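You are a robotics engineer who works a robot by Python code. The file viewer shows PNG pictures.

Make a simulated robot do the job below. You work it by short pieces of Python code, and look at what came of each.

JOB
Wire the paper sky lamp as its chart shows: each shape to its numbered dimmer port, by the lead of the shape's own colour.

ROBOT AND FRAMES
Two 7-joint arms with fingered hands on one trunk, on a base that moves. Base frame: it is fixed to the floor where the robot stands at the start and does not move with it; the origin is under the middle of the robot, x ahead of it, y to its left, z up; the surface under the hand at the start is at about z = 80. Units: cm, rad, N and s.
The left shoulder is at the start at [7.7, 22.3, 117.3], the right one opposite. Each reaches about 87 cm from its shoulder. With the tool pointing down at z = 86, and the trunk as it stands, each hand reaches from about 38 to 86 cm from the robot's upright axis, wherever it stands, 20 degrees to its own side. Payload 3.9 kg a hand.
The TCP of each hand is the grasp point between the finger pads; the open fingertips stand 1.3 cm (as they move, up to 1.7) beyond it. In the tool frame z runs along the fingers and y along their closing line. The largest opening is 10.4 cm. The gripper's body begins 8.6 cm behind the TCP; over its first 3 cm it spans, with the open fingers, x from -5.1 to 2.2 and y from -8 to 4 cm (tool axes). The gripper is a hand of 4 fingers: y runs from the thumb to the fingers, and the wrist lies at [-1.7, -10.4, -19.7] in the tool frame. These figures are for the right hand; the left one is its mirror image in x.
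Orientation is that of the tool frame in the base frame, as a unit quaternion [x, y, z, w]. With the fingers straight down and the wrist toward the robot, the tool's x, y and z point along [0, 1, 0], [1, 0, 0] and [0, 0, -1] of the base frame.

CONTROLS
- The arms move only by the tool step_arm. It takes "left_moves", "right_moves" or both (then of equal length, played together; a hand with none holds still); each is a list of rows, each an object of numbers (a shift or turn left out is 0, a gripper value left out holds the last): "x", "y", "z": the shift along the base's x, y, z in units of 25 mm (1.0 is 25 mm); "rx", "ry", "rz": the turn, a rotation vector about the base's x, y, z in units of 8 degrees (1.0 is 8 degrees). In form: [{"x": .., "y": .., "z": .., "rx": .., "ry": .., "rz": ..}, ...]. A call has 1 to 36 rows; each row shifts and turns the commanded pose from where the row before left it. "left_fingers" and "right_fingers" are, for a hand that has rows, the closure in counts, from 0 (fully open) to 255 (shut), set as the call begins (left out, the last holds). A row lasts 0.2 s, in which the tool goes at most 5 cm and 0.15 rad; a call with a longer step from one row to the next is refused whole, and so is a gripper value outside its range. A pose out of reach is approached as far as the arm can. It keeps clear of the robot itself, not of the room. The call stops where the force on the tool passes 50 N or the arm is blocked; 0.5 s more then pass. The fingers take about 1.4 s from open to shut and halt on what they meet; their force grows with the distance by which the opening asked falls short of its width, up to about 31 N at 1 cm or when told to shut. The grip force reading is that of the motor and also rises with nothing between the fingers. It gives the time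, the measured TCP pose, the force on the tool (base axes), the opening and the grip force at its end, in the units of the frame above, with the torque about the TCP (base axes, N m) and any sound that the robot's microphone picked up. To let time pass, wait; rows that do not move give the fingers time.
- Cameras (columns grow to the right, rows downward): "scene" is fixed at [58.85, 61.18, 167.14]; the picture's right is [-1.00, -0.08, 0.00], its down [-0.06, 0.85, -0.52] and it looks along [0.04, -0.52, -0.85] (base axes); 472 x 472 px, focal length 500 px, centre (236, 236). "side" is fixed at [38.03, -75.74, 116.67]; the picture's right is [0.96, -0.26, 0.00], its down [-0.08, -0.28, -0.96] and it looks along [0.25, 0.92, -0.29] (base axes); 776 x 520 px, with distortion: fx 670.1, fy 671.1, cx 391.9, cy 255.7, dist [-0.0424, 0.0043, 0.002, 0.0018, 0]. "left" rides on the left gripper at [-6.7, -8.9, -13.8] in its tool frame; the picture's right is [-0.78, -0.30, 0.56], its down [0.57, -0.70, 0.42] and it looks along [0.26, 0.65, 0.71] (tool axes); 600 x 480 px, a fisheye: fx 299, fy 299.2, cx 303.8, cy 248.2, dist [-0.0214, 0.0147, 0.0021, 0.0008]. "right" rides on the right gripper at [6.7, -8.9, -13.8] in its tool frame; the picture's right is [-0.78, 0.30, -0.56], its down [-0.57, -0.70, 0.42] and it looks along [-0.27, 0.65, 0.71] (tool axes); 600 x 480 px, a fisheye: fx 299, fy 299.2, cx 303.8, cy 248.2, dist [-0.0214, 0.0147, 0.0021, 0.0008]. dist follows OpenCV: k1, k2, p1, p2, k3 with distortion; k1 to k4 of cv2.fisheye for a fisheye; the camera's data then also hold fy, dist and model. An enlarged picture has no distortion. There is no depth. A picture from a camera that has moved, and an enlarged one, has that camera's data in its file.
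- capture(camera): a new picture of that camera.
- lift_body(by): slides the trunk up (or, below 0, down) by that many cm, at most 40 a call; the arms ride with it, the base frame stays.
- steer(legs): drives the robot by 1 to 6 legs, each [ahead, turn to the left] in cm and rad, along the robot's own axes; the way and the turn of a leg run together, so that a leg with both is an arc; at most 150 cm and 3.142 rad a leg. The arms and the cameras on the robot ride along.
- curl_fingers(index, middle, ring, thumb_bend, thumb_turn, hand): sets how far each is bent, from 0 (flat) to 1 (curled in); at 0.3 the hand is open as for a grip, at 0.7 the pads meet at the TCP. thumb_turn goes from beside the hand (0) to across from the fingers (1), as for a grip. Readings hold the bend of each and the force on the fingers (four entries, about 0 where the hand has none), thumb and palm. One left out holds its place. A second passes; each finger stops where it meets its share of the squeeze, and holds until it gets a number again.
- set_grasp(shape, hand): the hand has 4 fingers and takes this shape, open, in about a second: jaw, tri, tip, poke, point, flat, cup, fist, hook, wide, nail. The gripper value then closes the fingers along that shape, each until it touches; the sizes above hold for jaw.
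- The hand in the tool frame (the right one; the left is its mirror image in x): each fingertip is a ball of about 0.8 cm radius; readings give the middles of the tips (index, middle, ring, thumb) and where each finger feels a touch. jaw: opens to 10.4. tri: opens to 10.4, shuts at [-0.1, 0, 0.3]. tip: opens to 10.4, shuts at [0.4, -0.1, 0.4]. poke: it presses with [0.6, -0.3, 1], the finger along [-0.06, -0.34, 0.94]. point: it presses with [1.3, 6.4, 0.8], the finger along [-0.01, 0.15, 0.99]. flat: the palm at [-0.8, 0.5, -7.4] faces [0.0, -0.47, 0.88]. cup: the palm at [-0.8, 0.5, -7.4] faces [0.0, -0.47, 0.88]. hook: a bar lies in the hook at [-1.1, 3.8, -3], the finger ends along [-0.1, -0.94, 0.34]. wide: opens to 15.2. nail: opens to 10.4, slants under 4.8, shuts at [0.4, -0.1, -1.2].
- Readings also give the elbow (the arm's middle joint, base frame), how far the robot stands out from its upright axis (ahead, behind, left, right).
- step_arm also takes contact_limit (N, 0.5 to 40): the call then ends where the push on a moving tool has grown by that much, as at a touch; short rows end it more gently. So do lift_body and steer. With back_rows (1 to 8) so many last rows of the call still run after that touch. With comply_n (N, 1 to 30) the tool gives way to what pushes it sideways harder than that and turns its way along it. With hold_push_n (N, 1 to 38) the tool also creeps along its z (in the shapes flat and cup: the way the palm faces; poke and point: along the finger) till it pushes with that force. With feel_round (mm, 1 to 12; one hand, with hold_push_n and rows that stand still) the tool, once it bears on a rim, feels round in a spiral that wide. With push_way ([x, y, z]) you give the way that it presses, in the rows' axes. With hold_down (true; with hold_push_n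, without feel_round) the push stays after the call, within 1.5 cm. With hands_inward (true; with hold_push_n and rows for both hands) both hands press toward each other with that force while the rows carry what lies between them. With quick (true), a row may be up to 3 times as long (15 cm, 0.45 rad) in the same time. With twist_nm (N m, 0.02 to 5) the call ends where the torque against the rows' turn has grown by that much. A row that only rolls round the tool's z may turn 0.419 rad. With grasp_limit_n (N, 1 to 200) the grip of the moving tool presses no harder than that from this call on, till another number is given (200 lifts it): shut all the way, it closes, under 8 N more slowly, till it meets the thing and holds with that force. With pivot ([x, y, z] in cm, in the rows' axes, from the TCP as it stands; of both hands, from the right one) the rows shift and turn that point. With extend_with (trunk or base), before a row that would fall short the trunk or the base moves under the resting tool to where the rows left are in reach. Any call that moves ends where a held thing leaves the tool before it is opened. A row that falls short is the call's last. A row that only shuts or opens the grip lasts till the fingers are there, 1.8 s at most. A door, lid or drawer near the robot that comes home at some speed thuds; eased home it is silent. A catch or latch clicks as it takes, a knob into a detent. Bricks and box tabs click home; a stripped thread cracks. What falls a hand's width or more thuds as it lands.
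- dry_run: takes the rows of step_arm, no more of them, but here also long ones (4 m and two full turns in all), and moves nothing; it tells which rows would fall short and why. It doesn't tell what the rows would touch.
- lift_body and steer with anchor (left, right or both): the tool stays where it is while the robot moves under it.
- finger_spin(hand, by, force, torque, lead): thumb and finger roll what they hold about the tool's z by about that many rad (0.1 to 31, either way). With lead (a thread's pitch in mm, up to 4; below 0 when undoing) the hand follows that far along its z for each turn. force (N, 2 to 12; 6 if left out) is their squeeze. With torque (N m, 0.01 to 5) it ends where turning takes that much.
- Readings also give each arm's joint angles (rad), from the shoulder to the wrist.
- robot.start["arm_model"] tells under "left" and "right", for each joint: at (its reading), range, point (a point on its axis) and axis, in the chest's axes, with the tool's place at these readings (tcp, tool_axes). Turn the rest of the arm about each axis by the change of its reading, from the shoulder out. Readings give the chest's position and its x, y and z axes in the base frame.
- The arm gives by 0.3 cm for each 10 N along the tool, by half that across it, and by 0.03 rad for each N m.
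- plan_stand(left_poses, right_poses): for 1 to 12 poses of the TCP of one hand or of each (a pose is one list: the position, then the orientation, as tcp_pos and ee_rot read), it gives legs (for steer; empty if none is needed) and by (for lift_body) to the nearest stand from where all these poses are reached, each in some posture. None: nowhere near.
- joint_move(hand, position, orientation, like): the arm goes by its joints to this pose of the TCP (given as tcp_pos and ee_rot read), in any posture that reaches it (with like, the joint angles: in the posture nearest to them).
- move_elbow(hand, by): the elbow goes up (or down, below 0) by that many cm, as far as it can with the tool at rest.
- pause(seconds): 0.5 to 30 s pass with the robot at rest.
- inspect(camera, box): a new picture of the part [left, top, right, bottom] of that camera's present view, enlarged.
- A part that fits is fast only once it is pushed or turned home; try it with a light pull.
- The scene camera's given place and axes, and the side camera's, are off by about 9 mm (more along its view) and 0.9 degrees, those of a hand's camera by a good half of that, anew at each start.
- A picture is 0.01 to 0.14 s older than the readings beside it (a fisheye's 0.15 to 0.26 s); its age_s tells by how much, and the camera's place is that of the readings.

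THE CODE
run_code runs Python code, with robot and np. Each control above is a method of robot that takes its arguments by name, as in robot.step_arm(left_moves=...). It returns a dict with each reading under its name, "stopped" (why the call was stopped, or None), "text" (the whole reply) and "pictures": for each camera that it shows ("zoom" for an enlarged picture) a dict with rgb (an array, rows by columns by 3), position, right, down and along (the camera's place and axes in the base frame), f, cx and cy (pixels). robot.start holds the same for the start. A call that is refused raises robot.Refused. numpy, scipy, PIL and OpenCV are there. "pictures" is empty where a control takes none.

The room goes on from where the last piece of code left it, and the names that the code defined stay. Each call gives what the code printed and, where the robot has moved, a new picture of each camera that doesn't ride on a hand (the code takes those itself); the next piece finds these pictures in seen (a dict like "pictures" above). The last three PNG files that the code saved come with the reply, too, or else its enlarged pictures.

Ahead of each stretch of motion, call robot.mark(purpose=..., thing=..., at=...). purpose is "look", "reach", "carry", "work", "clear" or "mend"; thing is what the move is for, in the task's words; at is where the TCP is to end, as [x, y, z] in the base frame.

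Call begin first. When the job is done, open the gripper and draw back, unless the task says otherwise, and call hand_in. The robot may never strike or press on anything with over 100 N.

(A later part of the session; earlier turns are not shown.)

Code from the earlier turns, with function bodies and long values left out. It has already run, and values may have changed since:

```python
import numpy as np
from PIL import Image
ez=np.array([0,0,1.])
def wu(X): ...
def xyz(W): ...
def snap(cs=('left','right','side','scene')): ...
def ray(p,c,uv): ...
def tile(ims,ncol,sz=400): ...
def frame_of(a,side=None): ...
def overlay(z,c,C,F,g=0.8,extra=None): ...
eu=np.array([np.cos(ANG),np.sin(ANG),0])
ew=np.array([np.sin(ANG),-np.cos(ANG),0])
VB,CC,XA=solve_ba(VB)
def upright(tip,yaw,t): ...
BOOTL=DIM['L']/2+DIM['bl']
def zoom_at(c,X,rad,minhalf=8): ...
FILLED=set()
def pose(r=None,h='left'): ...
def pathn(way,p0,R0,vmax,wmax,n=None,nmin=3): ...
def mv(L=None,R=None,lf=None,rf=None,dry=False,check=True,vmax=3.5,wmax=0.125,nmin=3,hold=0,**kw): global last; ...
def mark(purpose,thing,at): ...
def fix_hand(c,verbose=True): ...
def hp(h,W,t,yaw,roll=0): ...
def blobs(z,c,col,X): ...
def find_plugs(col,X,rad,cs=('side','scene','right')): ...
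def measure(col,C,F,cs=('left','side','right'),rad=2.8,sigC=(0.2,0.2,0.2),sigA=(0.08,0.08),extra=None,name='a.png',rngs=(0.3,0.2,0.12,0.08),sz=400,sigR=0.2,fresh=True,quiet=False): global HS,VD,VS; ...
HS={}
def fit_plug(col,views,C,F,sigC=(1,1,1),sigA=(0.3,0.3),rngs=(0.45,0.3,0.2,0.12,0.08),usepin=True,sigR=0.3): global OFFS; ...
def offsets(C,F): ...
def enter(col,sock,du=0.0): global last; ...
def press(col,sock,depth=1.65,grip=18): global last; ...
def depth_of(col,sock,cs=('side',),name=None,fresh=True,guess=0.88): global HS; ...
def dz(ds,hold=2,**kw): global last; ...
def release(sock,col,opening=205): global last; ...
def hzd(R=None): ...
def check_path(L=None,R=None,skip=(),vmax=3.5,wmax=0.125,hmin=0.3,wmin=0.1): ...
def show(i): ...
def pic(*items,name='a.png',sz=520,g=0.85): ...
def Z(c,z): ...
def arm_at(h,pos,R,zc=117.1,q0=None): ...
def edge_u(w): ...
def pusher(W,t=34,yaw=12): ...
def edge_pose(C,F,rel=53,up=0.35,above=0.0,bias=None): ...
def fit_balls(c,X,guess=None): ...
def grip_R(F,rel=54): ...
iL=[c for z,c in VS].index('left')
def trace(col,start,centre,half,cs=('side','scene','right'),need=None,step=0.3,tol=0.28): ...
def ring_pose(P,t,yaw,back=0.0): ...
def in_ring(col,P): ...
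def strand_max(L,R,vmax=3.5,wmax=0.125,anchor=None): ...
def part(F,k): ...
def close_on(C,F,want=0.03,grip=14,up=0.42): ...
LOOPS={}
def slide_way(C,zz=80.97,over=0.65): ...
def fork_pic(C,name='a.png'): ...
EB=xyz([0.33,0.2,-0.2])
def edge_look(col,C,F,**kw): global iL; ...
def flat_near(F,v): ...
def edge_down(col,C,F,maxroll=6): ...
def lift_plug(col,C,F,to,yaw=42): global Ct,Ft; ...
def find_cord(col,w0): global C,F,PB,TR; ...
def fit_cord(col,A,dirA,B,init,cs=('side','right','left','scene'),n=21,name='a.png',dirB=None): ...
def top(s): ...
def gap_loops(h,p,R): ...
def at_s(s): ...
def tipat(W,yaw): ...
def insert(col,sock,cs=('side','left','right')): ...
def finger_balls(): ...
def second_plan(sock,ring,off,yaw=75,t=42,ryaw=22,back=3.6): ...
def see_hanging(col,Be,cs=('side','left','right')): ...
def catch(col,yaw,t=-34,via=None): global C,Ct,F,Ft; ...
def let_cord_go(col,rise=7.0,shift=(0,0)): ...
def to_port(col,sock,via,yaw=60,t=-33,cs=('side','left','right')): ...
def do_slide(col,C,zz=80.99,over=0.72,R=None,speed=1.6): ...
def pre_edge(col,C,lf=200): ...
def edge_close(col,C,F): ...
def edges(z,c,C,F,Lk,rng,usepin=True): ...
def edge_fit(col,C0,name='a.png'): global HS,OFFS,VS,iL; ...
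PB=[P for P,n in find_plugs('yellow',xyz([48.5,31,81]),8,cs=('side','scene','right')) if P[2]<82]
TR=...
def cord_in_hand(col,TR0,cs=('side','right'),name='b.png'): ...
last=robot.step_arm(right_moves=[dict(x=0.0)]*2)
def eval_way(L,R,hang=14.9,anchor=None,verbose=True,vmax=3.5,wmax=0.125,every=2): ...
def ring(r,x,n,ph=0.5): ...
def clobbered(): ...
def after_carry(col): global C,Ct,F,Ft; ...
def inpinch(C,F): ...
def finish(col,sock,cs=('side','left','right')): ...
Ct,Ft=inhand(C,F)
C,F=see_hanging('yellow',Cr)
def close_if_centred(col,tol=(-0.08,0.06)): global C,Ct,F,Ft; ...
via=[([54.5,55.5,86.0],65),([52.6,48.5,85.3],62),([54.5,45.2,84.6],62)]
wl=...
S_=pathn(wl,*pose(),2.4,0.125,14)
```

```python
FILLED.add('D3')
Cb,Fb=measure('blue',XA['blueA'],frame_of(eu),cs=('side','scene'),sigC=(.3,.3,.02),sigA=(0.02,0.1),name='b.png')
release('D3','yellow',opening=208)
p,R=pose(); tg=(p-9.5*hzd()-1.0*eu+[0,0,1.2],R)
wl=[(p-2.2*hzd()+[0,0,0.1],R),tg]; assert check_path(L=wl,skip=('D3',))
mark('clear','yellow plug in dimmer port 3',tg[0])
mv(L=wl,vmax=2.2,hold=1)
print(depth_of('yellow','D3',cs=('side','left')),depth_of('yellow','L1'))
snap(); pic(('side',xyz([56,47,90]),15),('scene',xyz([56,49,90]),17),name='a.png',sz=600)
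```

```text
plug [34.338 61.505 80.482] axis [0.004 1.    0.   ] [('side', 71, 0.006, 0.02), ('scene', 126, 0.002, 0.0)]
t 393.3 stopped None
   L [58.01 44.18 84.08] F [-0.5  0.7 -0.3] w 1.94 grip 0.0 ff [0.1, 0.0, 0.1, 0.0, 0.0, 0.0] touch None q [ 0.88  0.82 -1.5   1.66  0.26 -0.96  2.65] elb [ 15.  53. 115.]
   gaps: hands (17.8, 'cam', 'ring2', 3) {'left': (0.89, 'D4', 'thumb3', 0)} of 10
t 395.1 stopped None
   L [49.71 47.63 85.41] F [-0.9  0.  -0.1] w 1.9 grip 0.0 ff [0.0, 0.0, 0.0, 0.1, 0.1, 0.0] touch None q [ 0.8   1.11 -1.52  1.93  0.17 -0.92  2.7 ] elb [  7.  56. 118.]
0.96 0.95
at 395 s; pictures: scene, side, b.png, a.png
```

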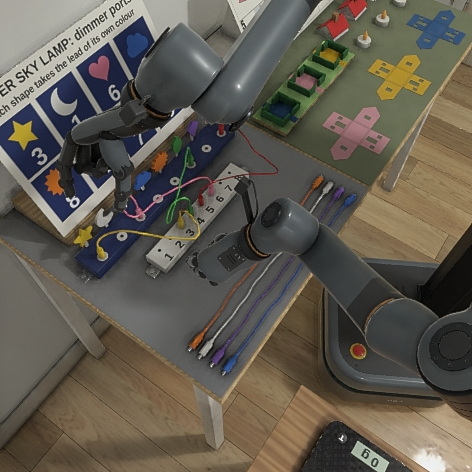

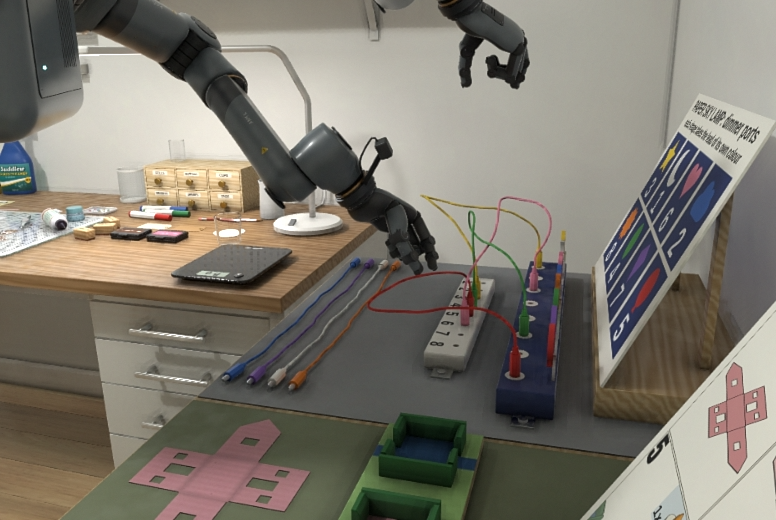

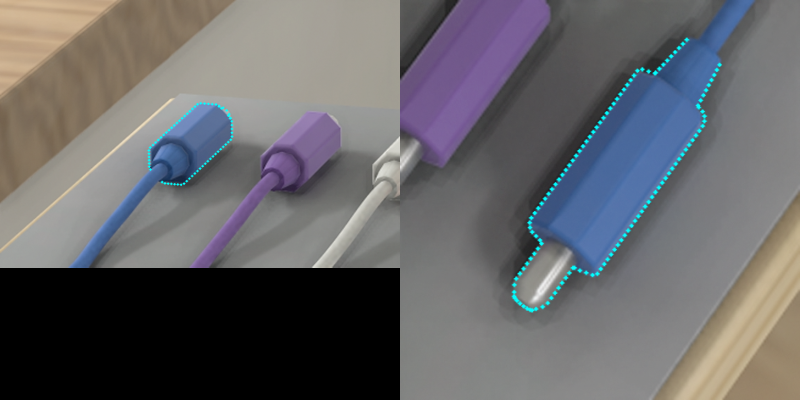

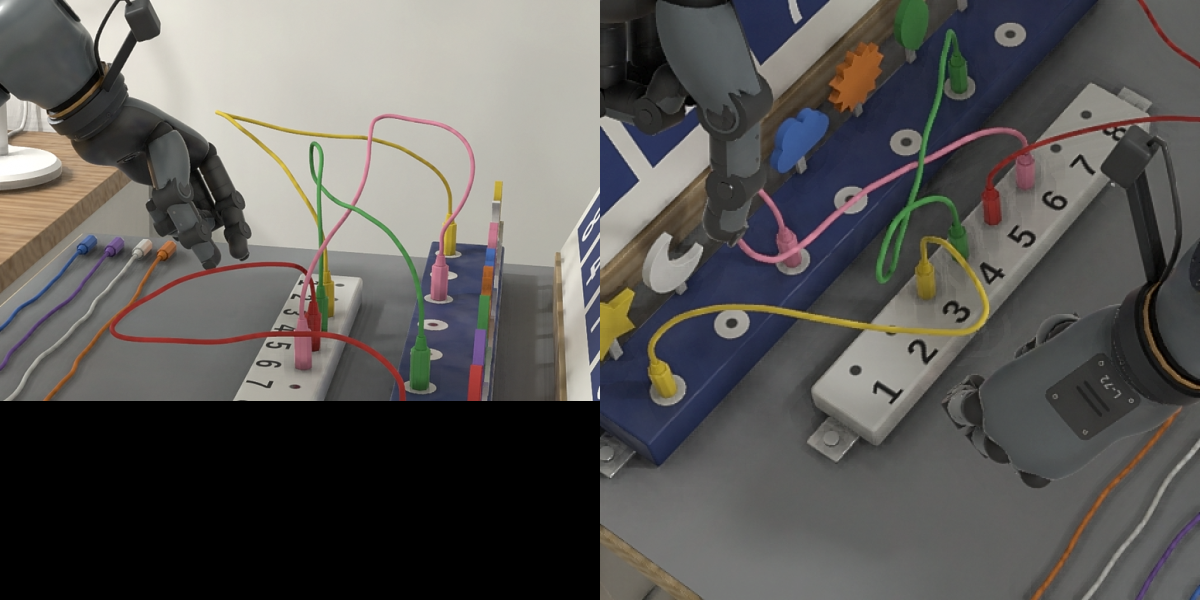

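```python
fix_hand('left',False); fix_hand('right',False)
def refit(k,a,b,init=None,name=None,cs=('side','right','left','scene')):
    pts=[xyz(w) for w in init] if init is not None else [xyz(w[1:4]) for w in LOOPS[k][6:56:4]]
    LOOPS[k]=fit_cord(k,top(a),ez,top(b),pts,name=name,cs=cs); print(k,LOOPS[k][::6,1:].round(1).tolist())
refit('yellow','D3','L1',[[57.5,44,90],[54,44.5,94.5],[51.5,46,96.5],[55,52,95],[61,56,94],[66,58.5,90]],name='a.png')
refit('green','D4','L6',name='b.png'); refit('pink','D6','L3')
for w_ in (34.3,36,38):
    print(w_,'R',[np.round(arm_at('right',*q,126.1,q0=np.array([0.45,0.1,-1.11,1.43,-0.34,-1.06,2.37]))[:2],2) for q in (hp('right',[w_-0.7,38,97],44,14),ring_pose(np.array([w_,45.3,87.7]),47,8,-1.3),hp('right',[w_+1,41,105],44,16))],'L',np.round(arm_at('left',*tipat([w_-1,60,101.7],42),126.1,q0=np.array([1.65,1.64,-1.97,2.05,1.25,-0.53,1.65]))[:2],2))
appr,endp=slide_way(Cb); print([np.round(arm_at('left',*q[:2],126.1)[:2],2) for q in appr+[endp]])
```

```text
yellow [[58.7, 44.2, 85.6], [57.5, 44.8, 89.4], [55.4, 45.7, 92.5], [52.4, 47.1, 94.7], [49.3, 49.2, 95.9], [51.2, 52.0, 94.9], [54.8, 53.2, 93.9], [58.5, 54.4, 93.3], [62.1, 55.9, 92.4], [65.1, 57.6, 90.4], [66.6, 58.9, 87.0]]
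green [[58.6, 40.8, 85.6], [58.3, 41.9, 89.4], [58.3, 44.9, 91.4], [57.1, 48.6, 91.1], [56.6, 48.8, 94.2], [57.7, 45.3, 93.2], [59.6, 42.6, 91.3], [61.4, 39.1, 91.7], [63.4, 35.8, 91.6], [65.1, 33.5, 88.9], [66.0, 31.1, 85.8]]
pink [[58.5, 33.9, 85.4], [58.8, 35.3, 89.0], [59.7, 38.6, 90.7], [60.6, 42.3, 91.5], [61.0, 46.0, 92.5], [60.8, 49.8, 93.4], [60.5, 51.9, 96.2], [63.7, 50.0, 95.8], [64.8, 48.9, 92.1], [66.3, 47.9, 88.6], [66.6, 47.3, 84.7]]
34.3 R [array([0.44, 2.  ]), array([0.27, 2.  ]), array([0.35, 6.  ])] L [0.16 4.  ]
36 R [array([0.46, 2.  ]), array([0.29, 2.  ]), array([0.36, 6.  ])] L [0.19 4.  ]
38 R [array([0.47, 4.  ]), array([0.3, 2. ]), array([0.38, 6.  ])] L [0.23 4.  ]
[array([0.49, 4.  ]), array([0.56, 4.  ]), array([0.59, 4.  ]), array([0.74, 4.  ])]
at 395 s; pictures: a.png, b.png
```

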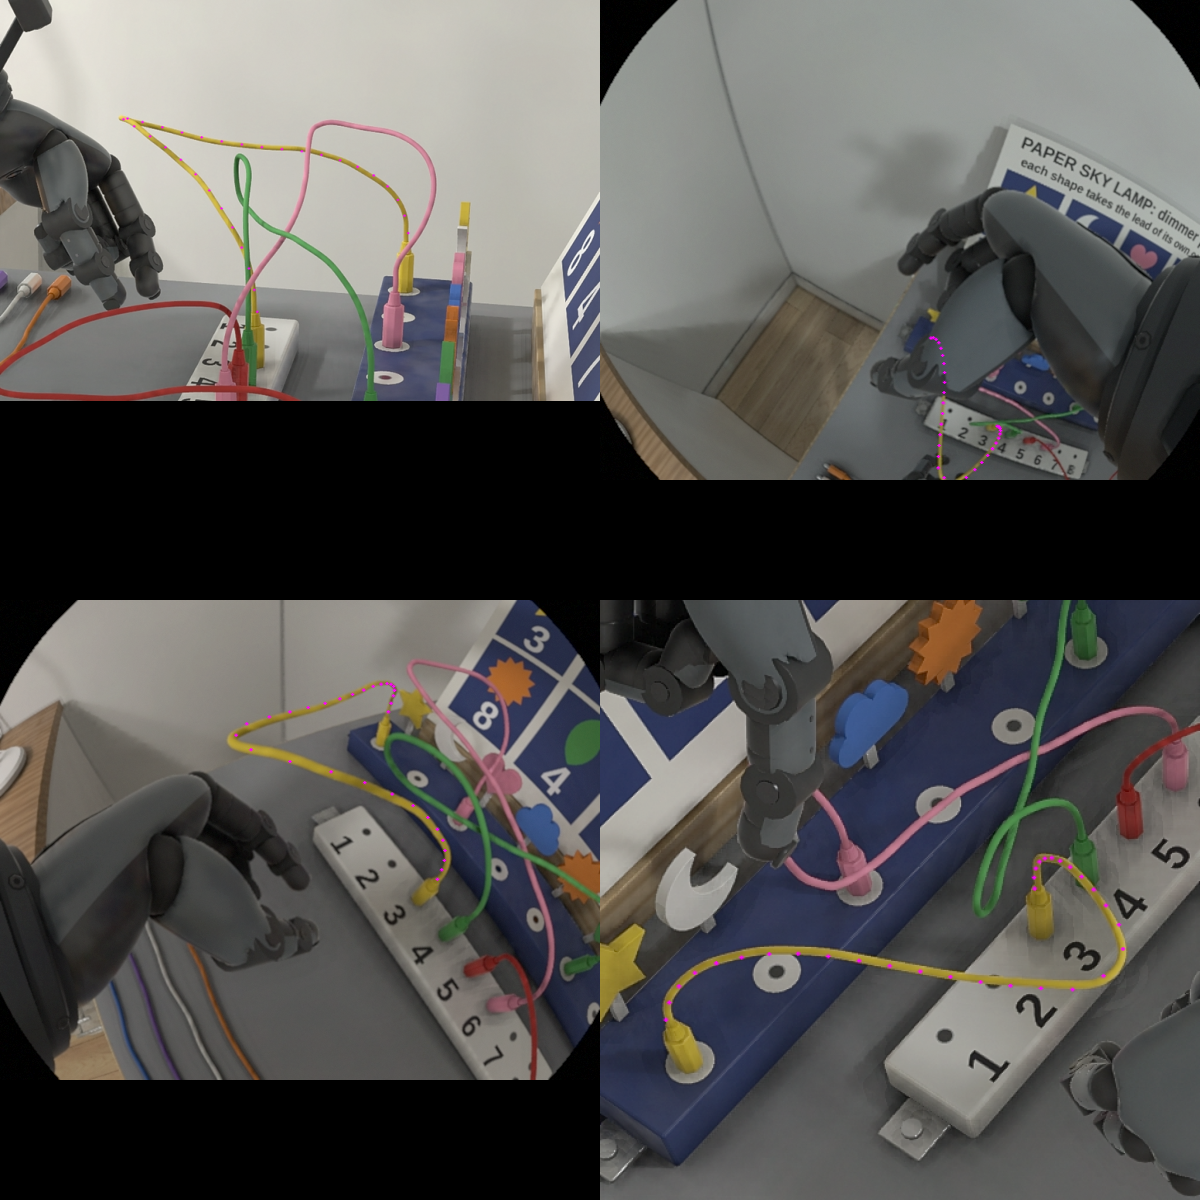

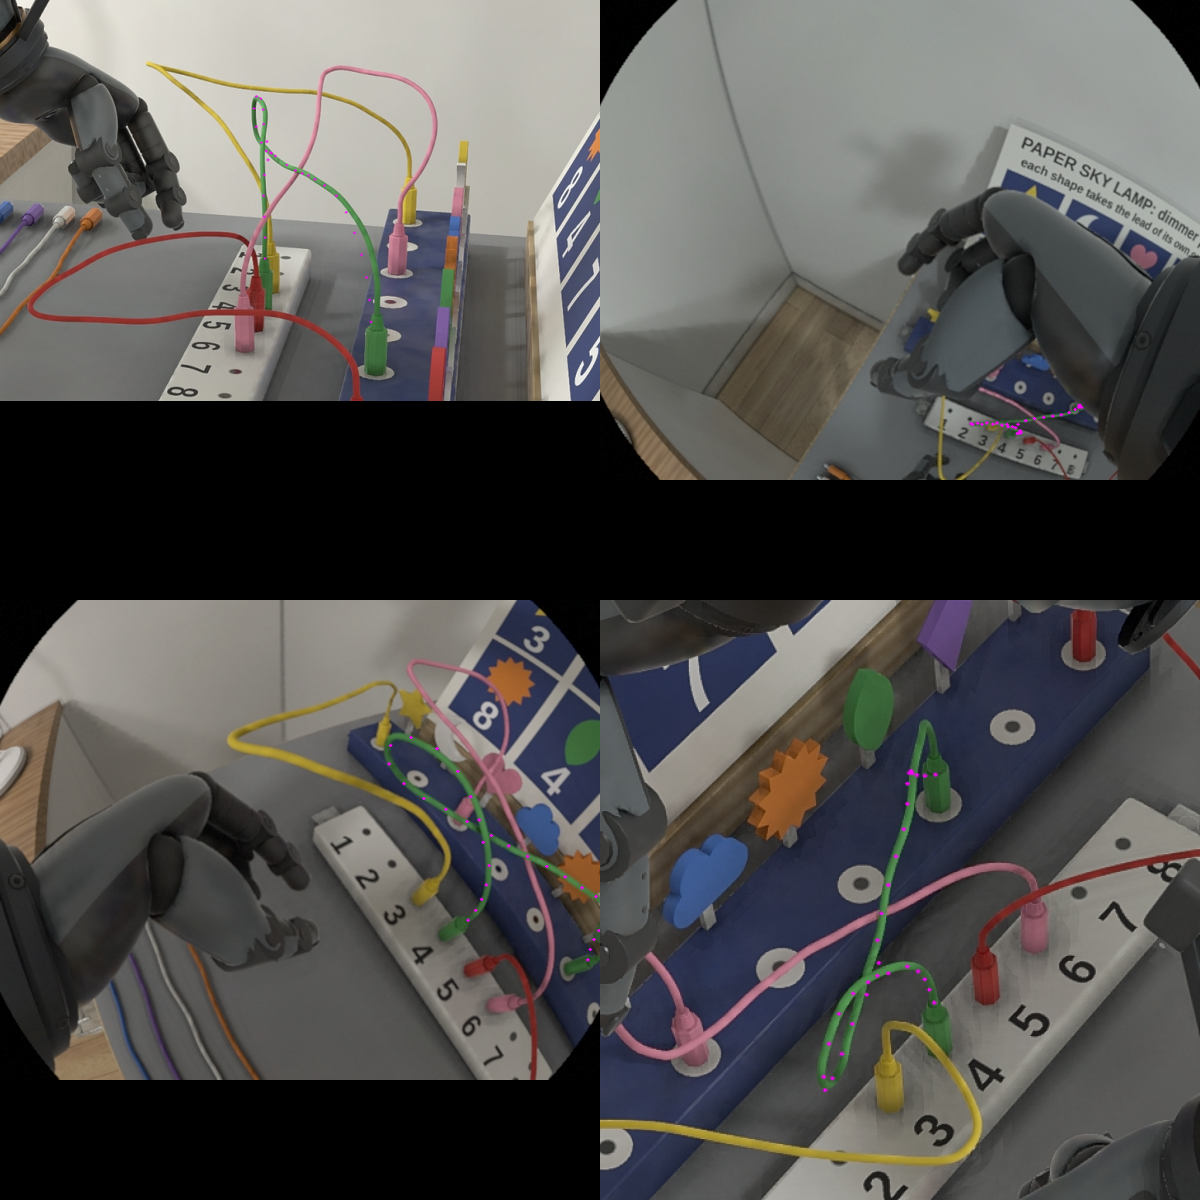

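```python
def min_loops(h,W,n=14):
    S=pathn(W,*pose(None,h),3.5,0.125,n); return min(gap_loops(h,*s)[0]+(i,) for i,s in enumerate(S))
wl=[hp('left',[42,50.5,86.3],2,40)]+appr[:2]
assert check_path(L=wl); print(min_loops('left',wl))
mark('reach','blue lead, left plug',appr[-1][0])
mv(L=wl,lf=255,grasp_limit_n=3.0,hold=2); print(last['left_fingertips'])
fork_pic(Cb)
```

```text
gaps: hands (18.4, 'cam', 'ring2', 0) {'left': (0.52, 'table', 'thumb3', 31)} of 32
(2.4, 'yellow', 'palmI', 17, 0)
t 398.8 stopped None
   L [34.15 58.2  81.84] F [ 0.  -0.4 -0. ] w 0.01 grip 2.8 ff [0.1, 0.1, 0.1, 0.0, 0.0, 0.0] touch None q [ 0.96  1.25 -2.01  1.96 -0.24 -1.2   1.76] elb [  5.  57. 123.]
[[-0.77, 0.26, 0.46], [1.14, -0.23, -5.25], [2.99, -0.57, -5.97], [0.13, -0.67, 0.36]]
   fork [34.32 58.15 81.23]
at 399 s; pictures: scene, side, a.png
```

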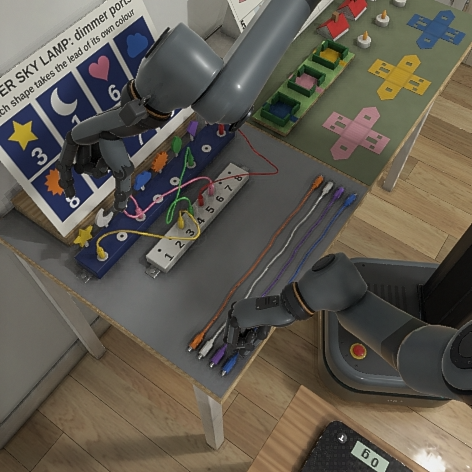

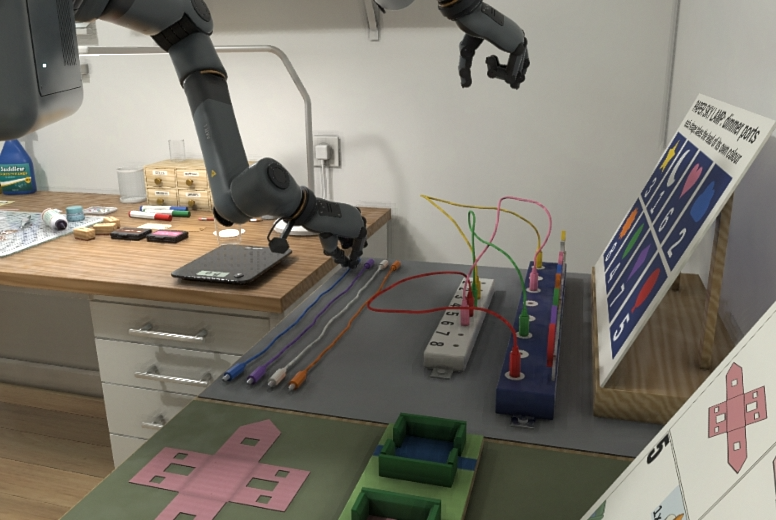

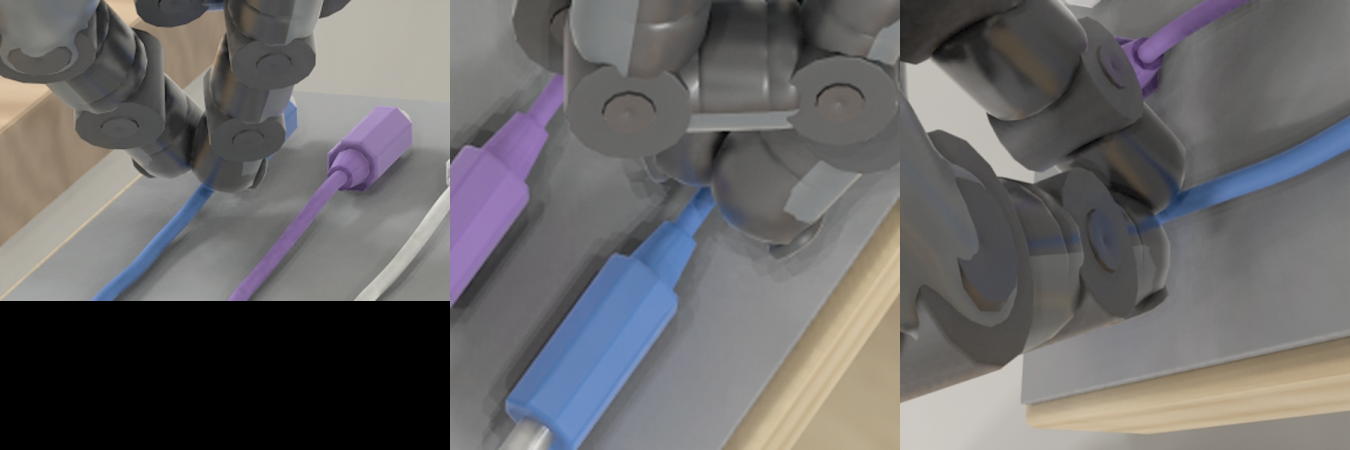

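```python
wr=[hp('right',[51,44,112],34,22),hp('right',[40,34,105],40,16),hp('right',[34.2,37,97],44,14)]
print(min_loops('right',wr))
C,F=do_slide('blue',Cb,R=wr)
```

```text
(14.4, 'red', 'ring1', 16, 12)
   gaps: hands (11.8, 'wrist', 'thumb3', 29) {'left': (0.19, 'table', 'thumb3', 11), 'right': (16.08, 'table', 'ring1', 29)} of 30
t 402.3 stopped None
   L [34.1  66.4  81.55] F [ 0.2  0.3 -0.2] w 0.01 grip 2.9 ff [0.0, 0.0, 0.0, 0.0, 0.0, 0.0] touch None q [ 0.98  1.31 -2.01  1.77 -0.28 -0.97  1.82] elb [  4.  57. 124.]
   R [34.17 36.45 97.19] F [ 0.1 -0.4 -0.4] w 3.49 grip 0.0 ff [0.1, 0.0, 0.0, 0.0, 0.1, 0.0] touch None q [ 0.8   0.41 -1.57  2.17 -0.08 -1.63  2.7 ] elb [ 48.  -5. 108.]
1
plug [34.233 69.193 80.082] axis [ 0.078  0.986 -0.145] [('scene', 114, 0.007, 0.0)]
at 402 s; pictures: scene, side, a.png
```

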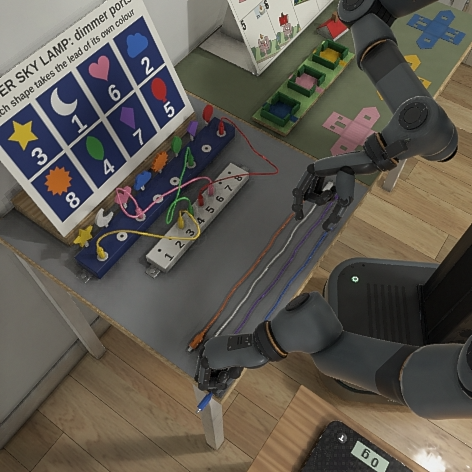

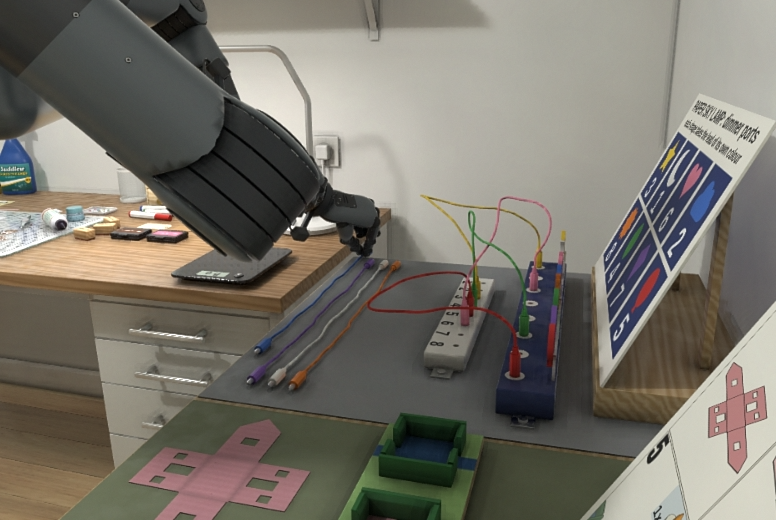

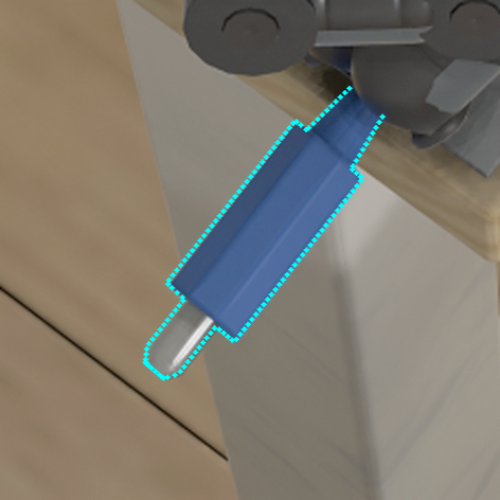

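```python
def pre_edge(col,C,lf=200):
    Fe=frame_of(eu*np.cos(.45)-ez*np.sin(.45)); Ce=C+xyz([-0.08,0.0,-0.8])
    p,R=pose(); tg=edge_pose(Ce,Fe,rel=55,above=0.75,bias=EB)
    mark('reach',col+' lead, left plug',edge_pose(Ce,Fe,rel=55,bias=EB)[0])
    mv(L=[(p+[0,0,0.35],R,2),(tg[0]*0.7+p*0.3+[0,0,0.4],tg[1],2),tg+(1.5,)],lf=lf,hold=3)
    snap(('scene',)); z=zoom_at('scene',Ce,3.5); bl=blobs(z,'scene',col,Ce)
    Ps=[(lambda o,dd:o+dd*(79.3-o[2])/dd[2])(*ray(z,'scene',b)) for b in bl]; P=min(Ps+[Ce+[0,0,3]],key=lambda P:np.linalg.norm(P-Ce)); print('   blob',wu(P).round(2))
    return edge_fit(col,P if np.linalg.norm(P-Ce)<1.0 else Ce)
C,F=pre_edge('blue',C); print(wu(flat_near(F,ew)[:,1]))
```

```text
t 405.3 stopped None
   L [33.8  69.15 80.99] F [-0.2 -0.1  0.1] w 1.99 grip 0.1 ff [0.1, 0.0, 0.0, 0.0, 0.0, 0.0] touch None q [ 0.93  1.4  -1.96  1.61 -0.62 -0.59  2.02] elb [  2.  57. 125.]
   blob [34.15 69.19 82.28]
plug [34.206 69.149 79.516] axis [ 0.054  0.933 -0.356] [('scene', 24, 0.007, 0.02), ('left', 44, 0.005, 0.38), ('side', 22, 0.012, 0.01)]
   plug from pinch: outward 0.67, toward index 0.45, down 0.71; skew 3.2 tilt 50.2 | bias [-0.07  0.12 -0.13]
   by reading: outward 0.73, toward index 0.04, down 0.22
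roll [('scene', 22.5, 0.0, 0.0), ('left', 6.0, 0.72, 0.107), ('side', 39.2, 0.88, 0.046)] -> turn 3.4
[ 0.997 -0.03   0.072]
at 405 s; pictures: scene, side, a.png
```

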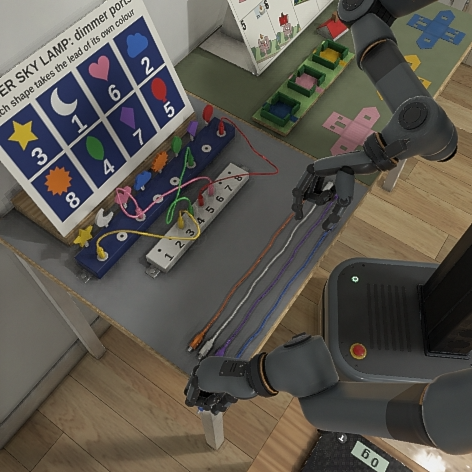

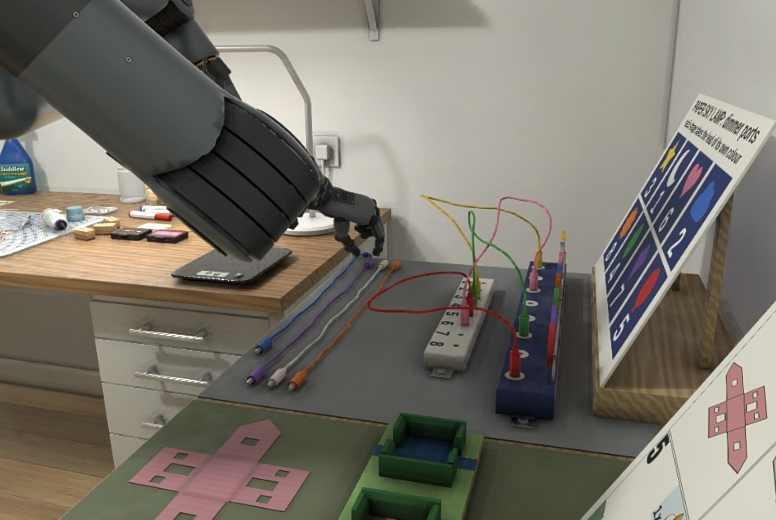

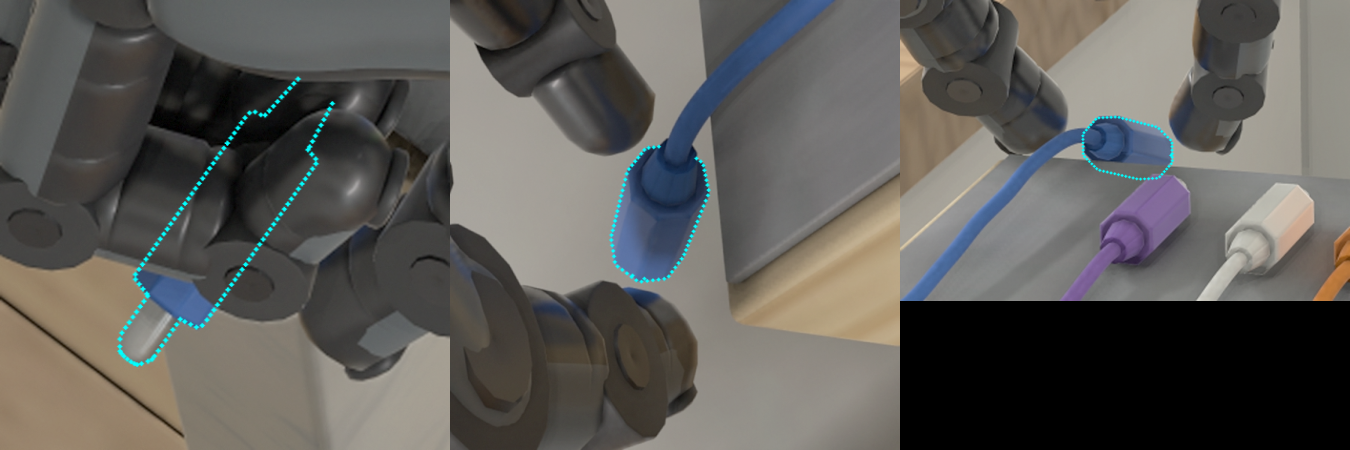

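```python
C,F=edge_down('blue',C,F); print(np.round(inpinch(C,F),2))
```

```text
roll 4.1 (0.52, 'table', 'thumb3')
t 406.4 stopped None
   L [33.81 68.73 80.16] F [0.2 0.2 0.3] w 1.99 grip 0.0 ff [0.0, 0.0, 0.1, 0.0, 0.6, 0.0] touch [None, None, None, [-0.85, -2.39, -0.83]] q [ 0.86  1.37 -1.92  1.57 -0.78 -0.7   2.1 ] elb [  2.  57. 123.]
   off left [ 0.02   0.023 -0.294]
plug [34.226 69.142 79.526] axis [ 0.058  0.933 -0.355] [('scene', 44, 0.009, 0.01), ('left', 29, 0.001, 0.1), ('side', 14, 0.004, 0.02)]
   plug from pinch: outward -0.04, toward index 0.20, down 0.54; skew 0.2 tilt 54.5 | bias [0.1  0.06 0.11]
   by reading: outward -0.19, toward index 0.01, down 0.26
[-0.04  0.2   0.54]
at 406 s; pictures: scene, side, a.png
```

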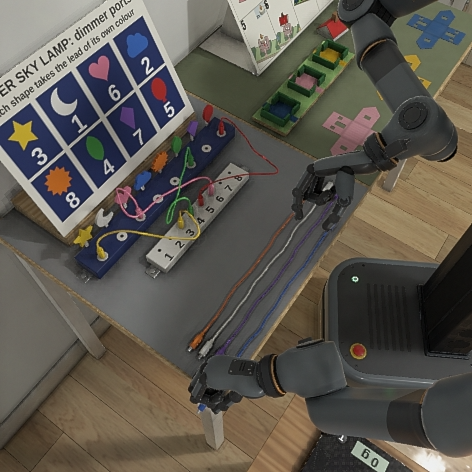

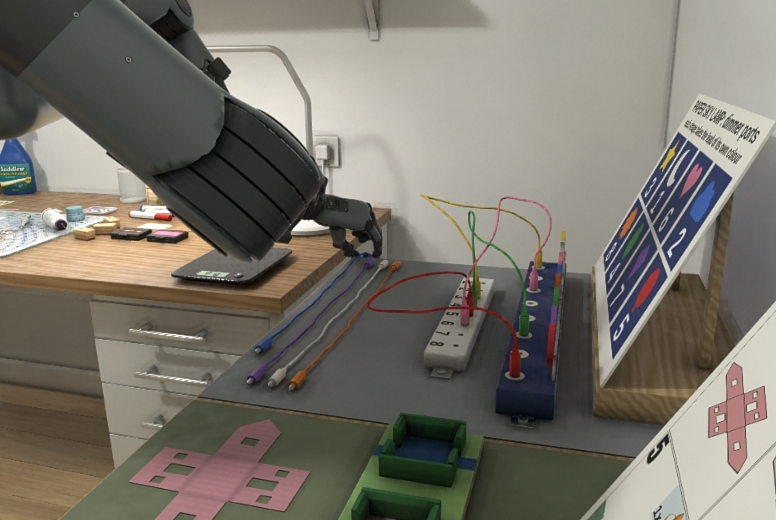

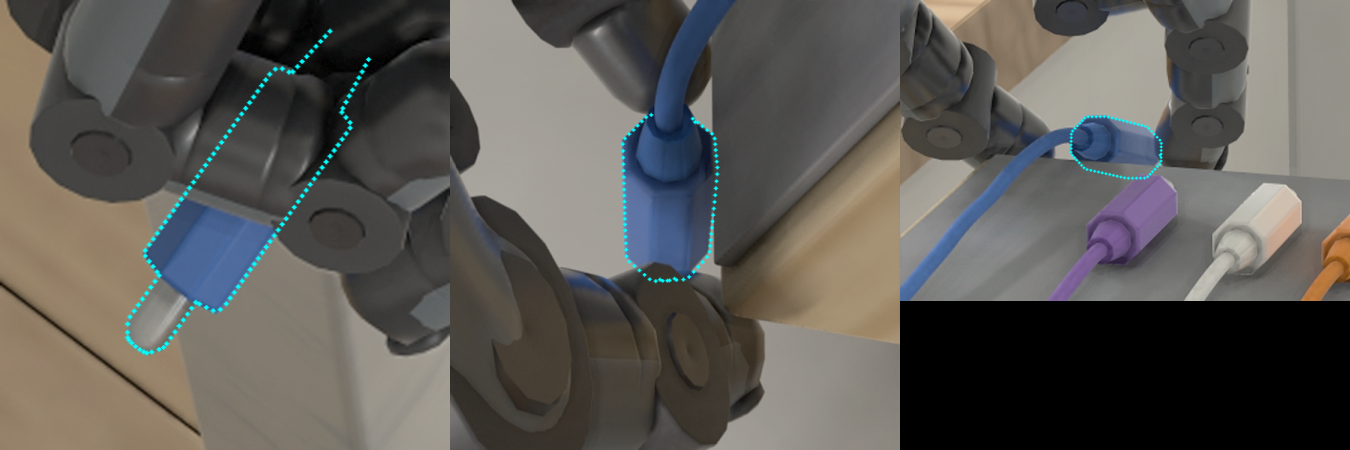

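```python
p,R=pose(); a_=F[:,0]
mv(L=[(p+0.1*a_+[0,0,0.04],R)],lf=255,grasp_limit_n=14,nmin=2,hold=2,check=False)
C,F=edge_look('blue',C,F,sigC=(.15,.15,.15),sigA=(0.08,0.08),sigR=0.05,rad=2.8,name='b.png'); print(last['left_fingertips'])
```

```text
t 408.5 stopped None
   L [33.94 68.84 80.3 ] F [-0.1  0.2 -0. ] w 0.48 grip 14.0 ff [13.9, 0.0, 0.0, 0.0, 13.8, 0.0] touch [[-0.53, 0.33, 0.34], None, None, [-0.05, -0.7, 0.24]] q [ 0.86  1.37 -1.92  1.57 -0.78 -0.69  2.11] elb [  2.  57. 123.]
plug [34.03  69.261 79.642] axis [ 0.172  0.897 -0.406] [('scene', 36, 0.006, 0.02), ('left', 10, 0.028, 0.28), ('side', 18, 0.017, 0.01)]
   plug from pinch: outward -0.02, toward index 0.31, down 0.44; skew 6.5 tilt 57.8 | bias [-0.07  0.03  0.06]
   by reading: outward -0.21, toward index -0.32, down 0.22
[[-0.65, 0.87, 0.4], [1.04, -0.34, -5.55], [3.03, -0.55, -6.26], [0.3, -1.09, 0.2]]
at 409 s; pictures: scene, side, b.png
```

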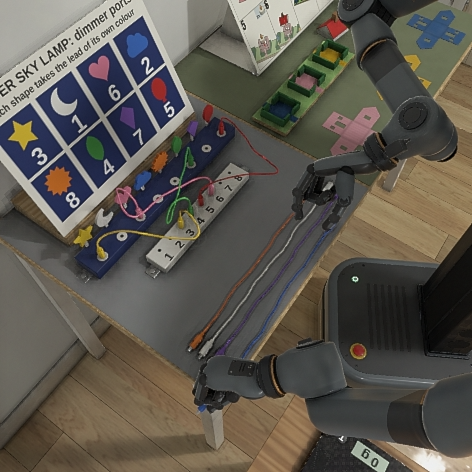

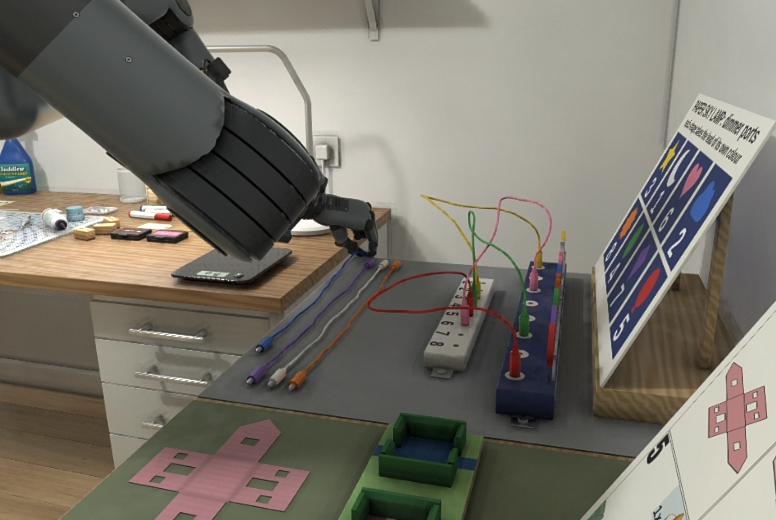

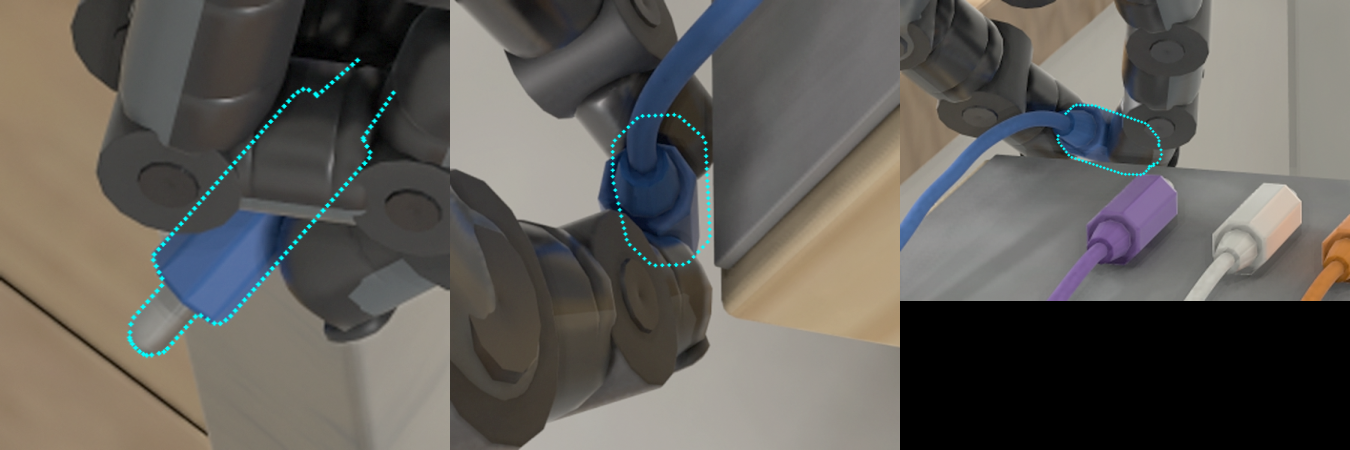

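```python
def refit_held(col,C,F,cs=('scene','left','side'),name='b.png'):
    """the left view starts from the usual places in the pinch"""
    global OFFS,VS,HS,iL
    snap(cs); HS={'left':0.12}; vs=[(zoom_at(c,C+0.5*F[:,0],2.8),c) for c in cs]; best=None
    do,dy,da,ow,y,a=offsets(C,F)
    for d_o in (0,-0.25,-0.45):
        for d_y in (0,0.3):
            Cs=C+(d_o-do)*ow+(d_y-dy)*y+(0.45-da)*a
            Cc,Fc,info,E=fit_plug(col,vs,Cs,F,sigC=(.2,.2,.2),sigA=(.06,.06),sigR=0.2,rngs=(0.25,0.15,0.1,0.08))
            sc=sum(i[1]*np.exp(-(i[2] or 1)/0.02) for i in info)
            if best is None or sc>best[0]: best=(sc,Cc,Fc,info,OFFS)
    sc,C,F,info,OFFS=best; VS=vs; iL=cs.index('left'); print('plug',wu(C),wu(F[:,0]),info,np.round(inpinch(C,F),2))
    Image.fromarray(tile([overlay(z,c,C+o_,F,0.7) for (z,c),o_ in zip(vs,OFFS)],3,450)).save(name)
    return C,F
C,F=refit_held('blue',C,F)
```

```text
plug [34.016 69.278 79.698] [ 0.166  0.909 -0.383] [('scene', 37, 0.006, 0.01), ('left', 23, 0.013, 0.16), ('side', 21, 0.01, 0.01)] [-0.21  0.04  0.62]
at 409 s; pictures: b.png
```

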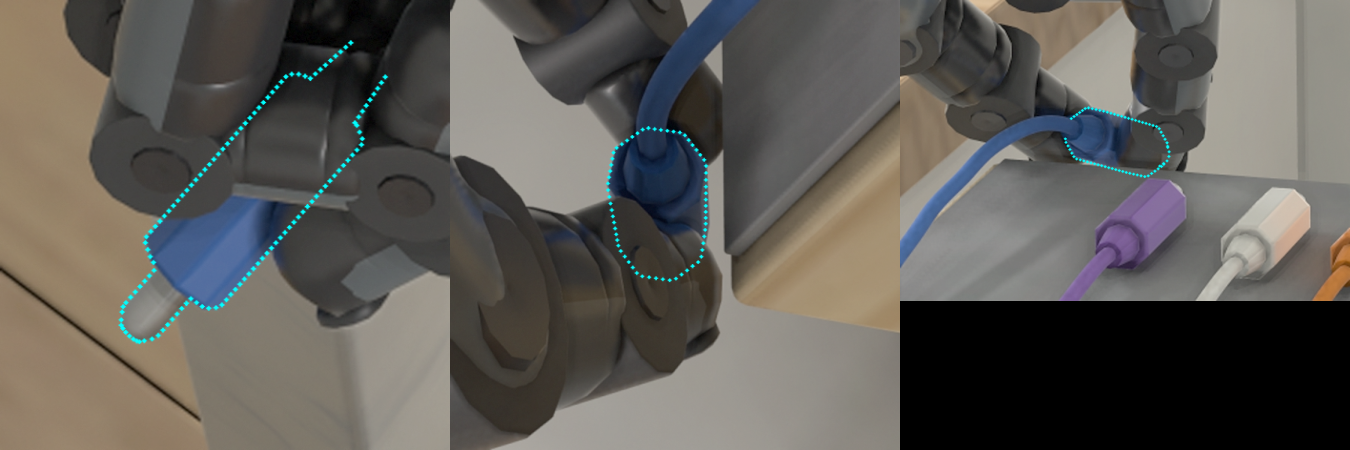

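```python
def lift_and_trace(col,C,F,to,w0,cs=('side','right','left','scene')):
    global TR,PB
    lift_plug(col,C,F,to)
    trace_now(col,w0,cs)
def trace_now(col,w0,cs=('side','right','left','scene')):
    global TR,PB,C,F
    snap(); fix_hand('right',False); fix_hand('left',False); p,R=pose(); C,F=p+R@Ct,R@Ft
    PB=[P for P,n in find_plugs(col,xyz([w0,31,81]),7,cs=('side','scene','right')) if P[2]<82]; print('free plug',[wu(P).round(2) for P in PB])
    B=min(PB,key=lambda P:abs(wu(P)[0]-w0)+0.2*abs(wu(P)[1]-31)) if PB else xyz([w0,31.7,81]); wa=wu(C)[0]; wb=wu(B)[0]
    TR=fit_cord(col,C-F[:,0]*BOOTL,-F[:,0],B+1.9*eu,[xyz([wa+0.7,58,107]),xyz([wa*0.6+wb*0.4+1,50.7,96.5]),xyz([wa*0.3+wb*0.7+0.5,44,86])],cs=cs); print(TR[::4].round(1))
lift_and_trace('blue',C,F,[36,60,101.7],34.3)
```

```text
gaps: hands (15.2, 'cam', 'thumb3', 9) {'left': (0.68, 'table', 'thumb3', 0)} of 32
t 412.4 stopped None
   L [ 35.88  60.2  104.56] F [ 0.1 -0.1  0.1] w 0.47 grip 14.0 ff [14.3, 0.0, 0.0, 0.1, 14.2, 0.1] touch [[-0.58, 0.4, 0.37], None, None, [-0.22, -0.71, 0.3]] q [ 1.74  1.98 -2.13  2.27  1.26 -0.51  1.45] elb [ -9.  52. 136.]
   off left [-0.069 -0.169  0.185]
free plug [array([34.51, 32.64, 80.75])]
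[[  0.   36.   60.  106.2]
 [  2.7  36.9  58.2 107.7]
 [  5.4  37.3  56.  106.3]
 [  8.   37.5  54.6 104.2]
 [ 10.7  37.6  53.2 101.9]
 [ 13.3  37.2  52.   99.6]
 [ 16.   37.2  50.8  97.2]
 [ 18.6  37.1  49.5  94.9]
 [ 21.2  37.   48.2  92.6]
 [ 23.8  36.9  46.9  90.4]
 [ 26.5  36.7  45.4  88.3]
 [ 29.1  36.3  43.8  86.2]
 [ 31.7  35.8  41.9  84.4]
 [ 34.4  35.6  39.8  82.9]
 [ 37.1  35.3  37.4  81.7]
 [ 39.7  34.8  34.9  80.9]]
at 413 s; pictures: scene, side, a.png
```

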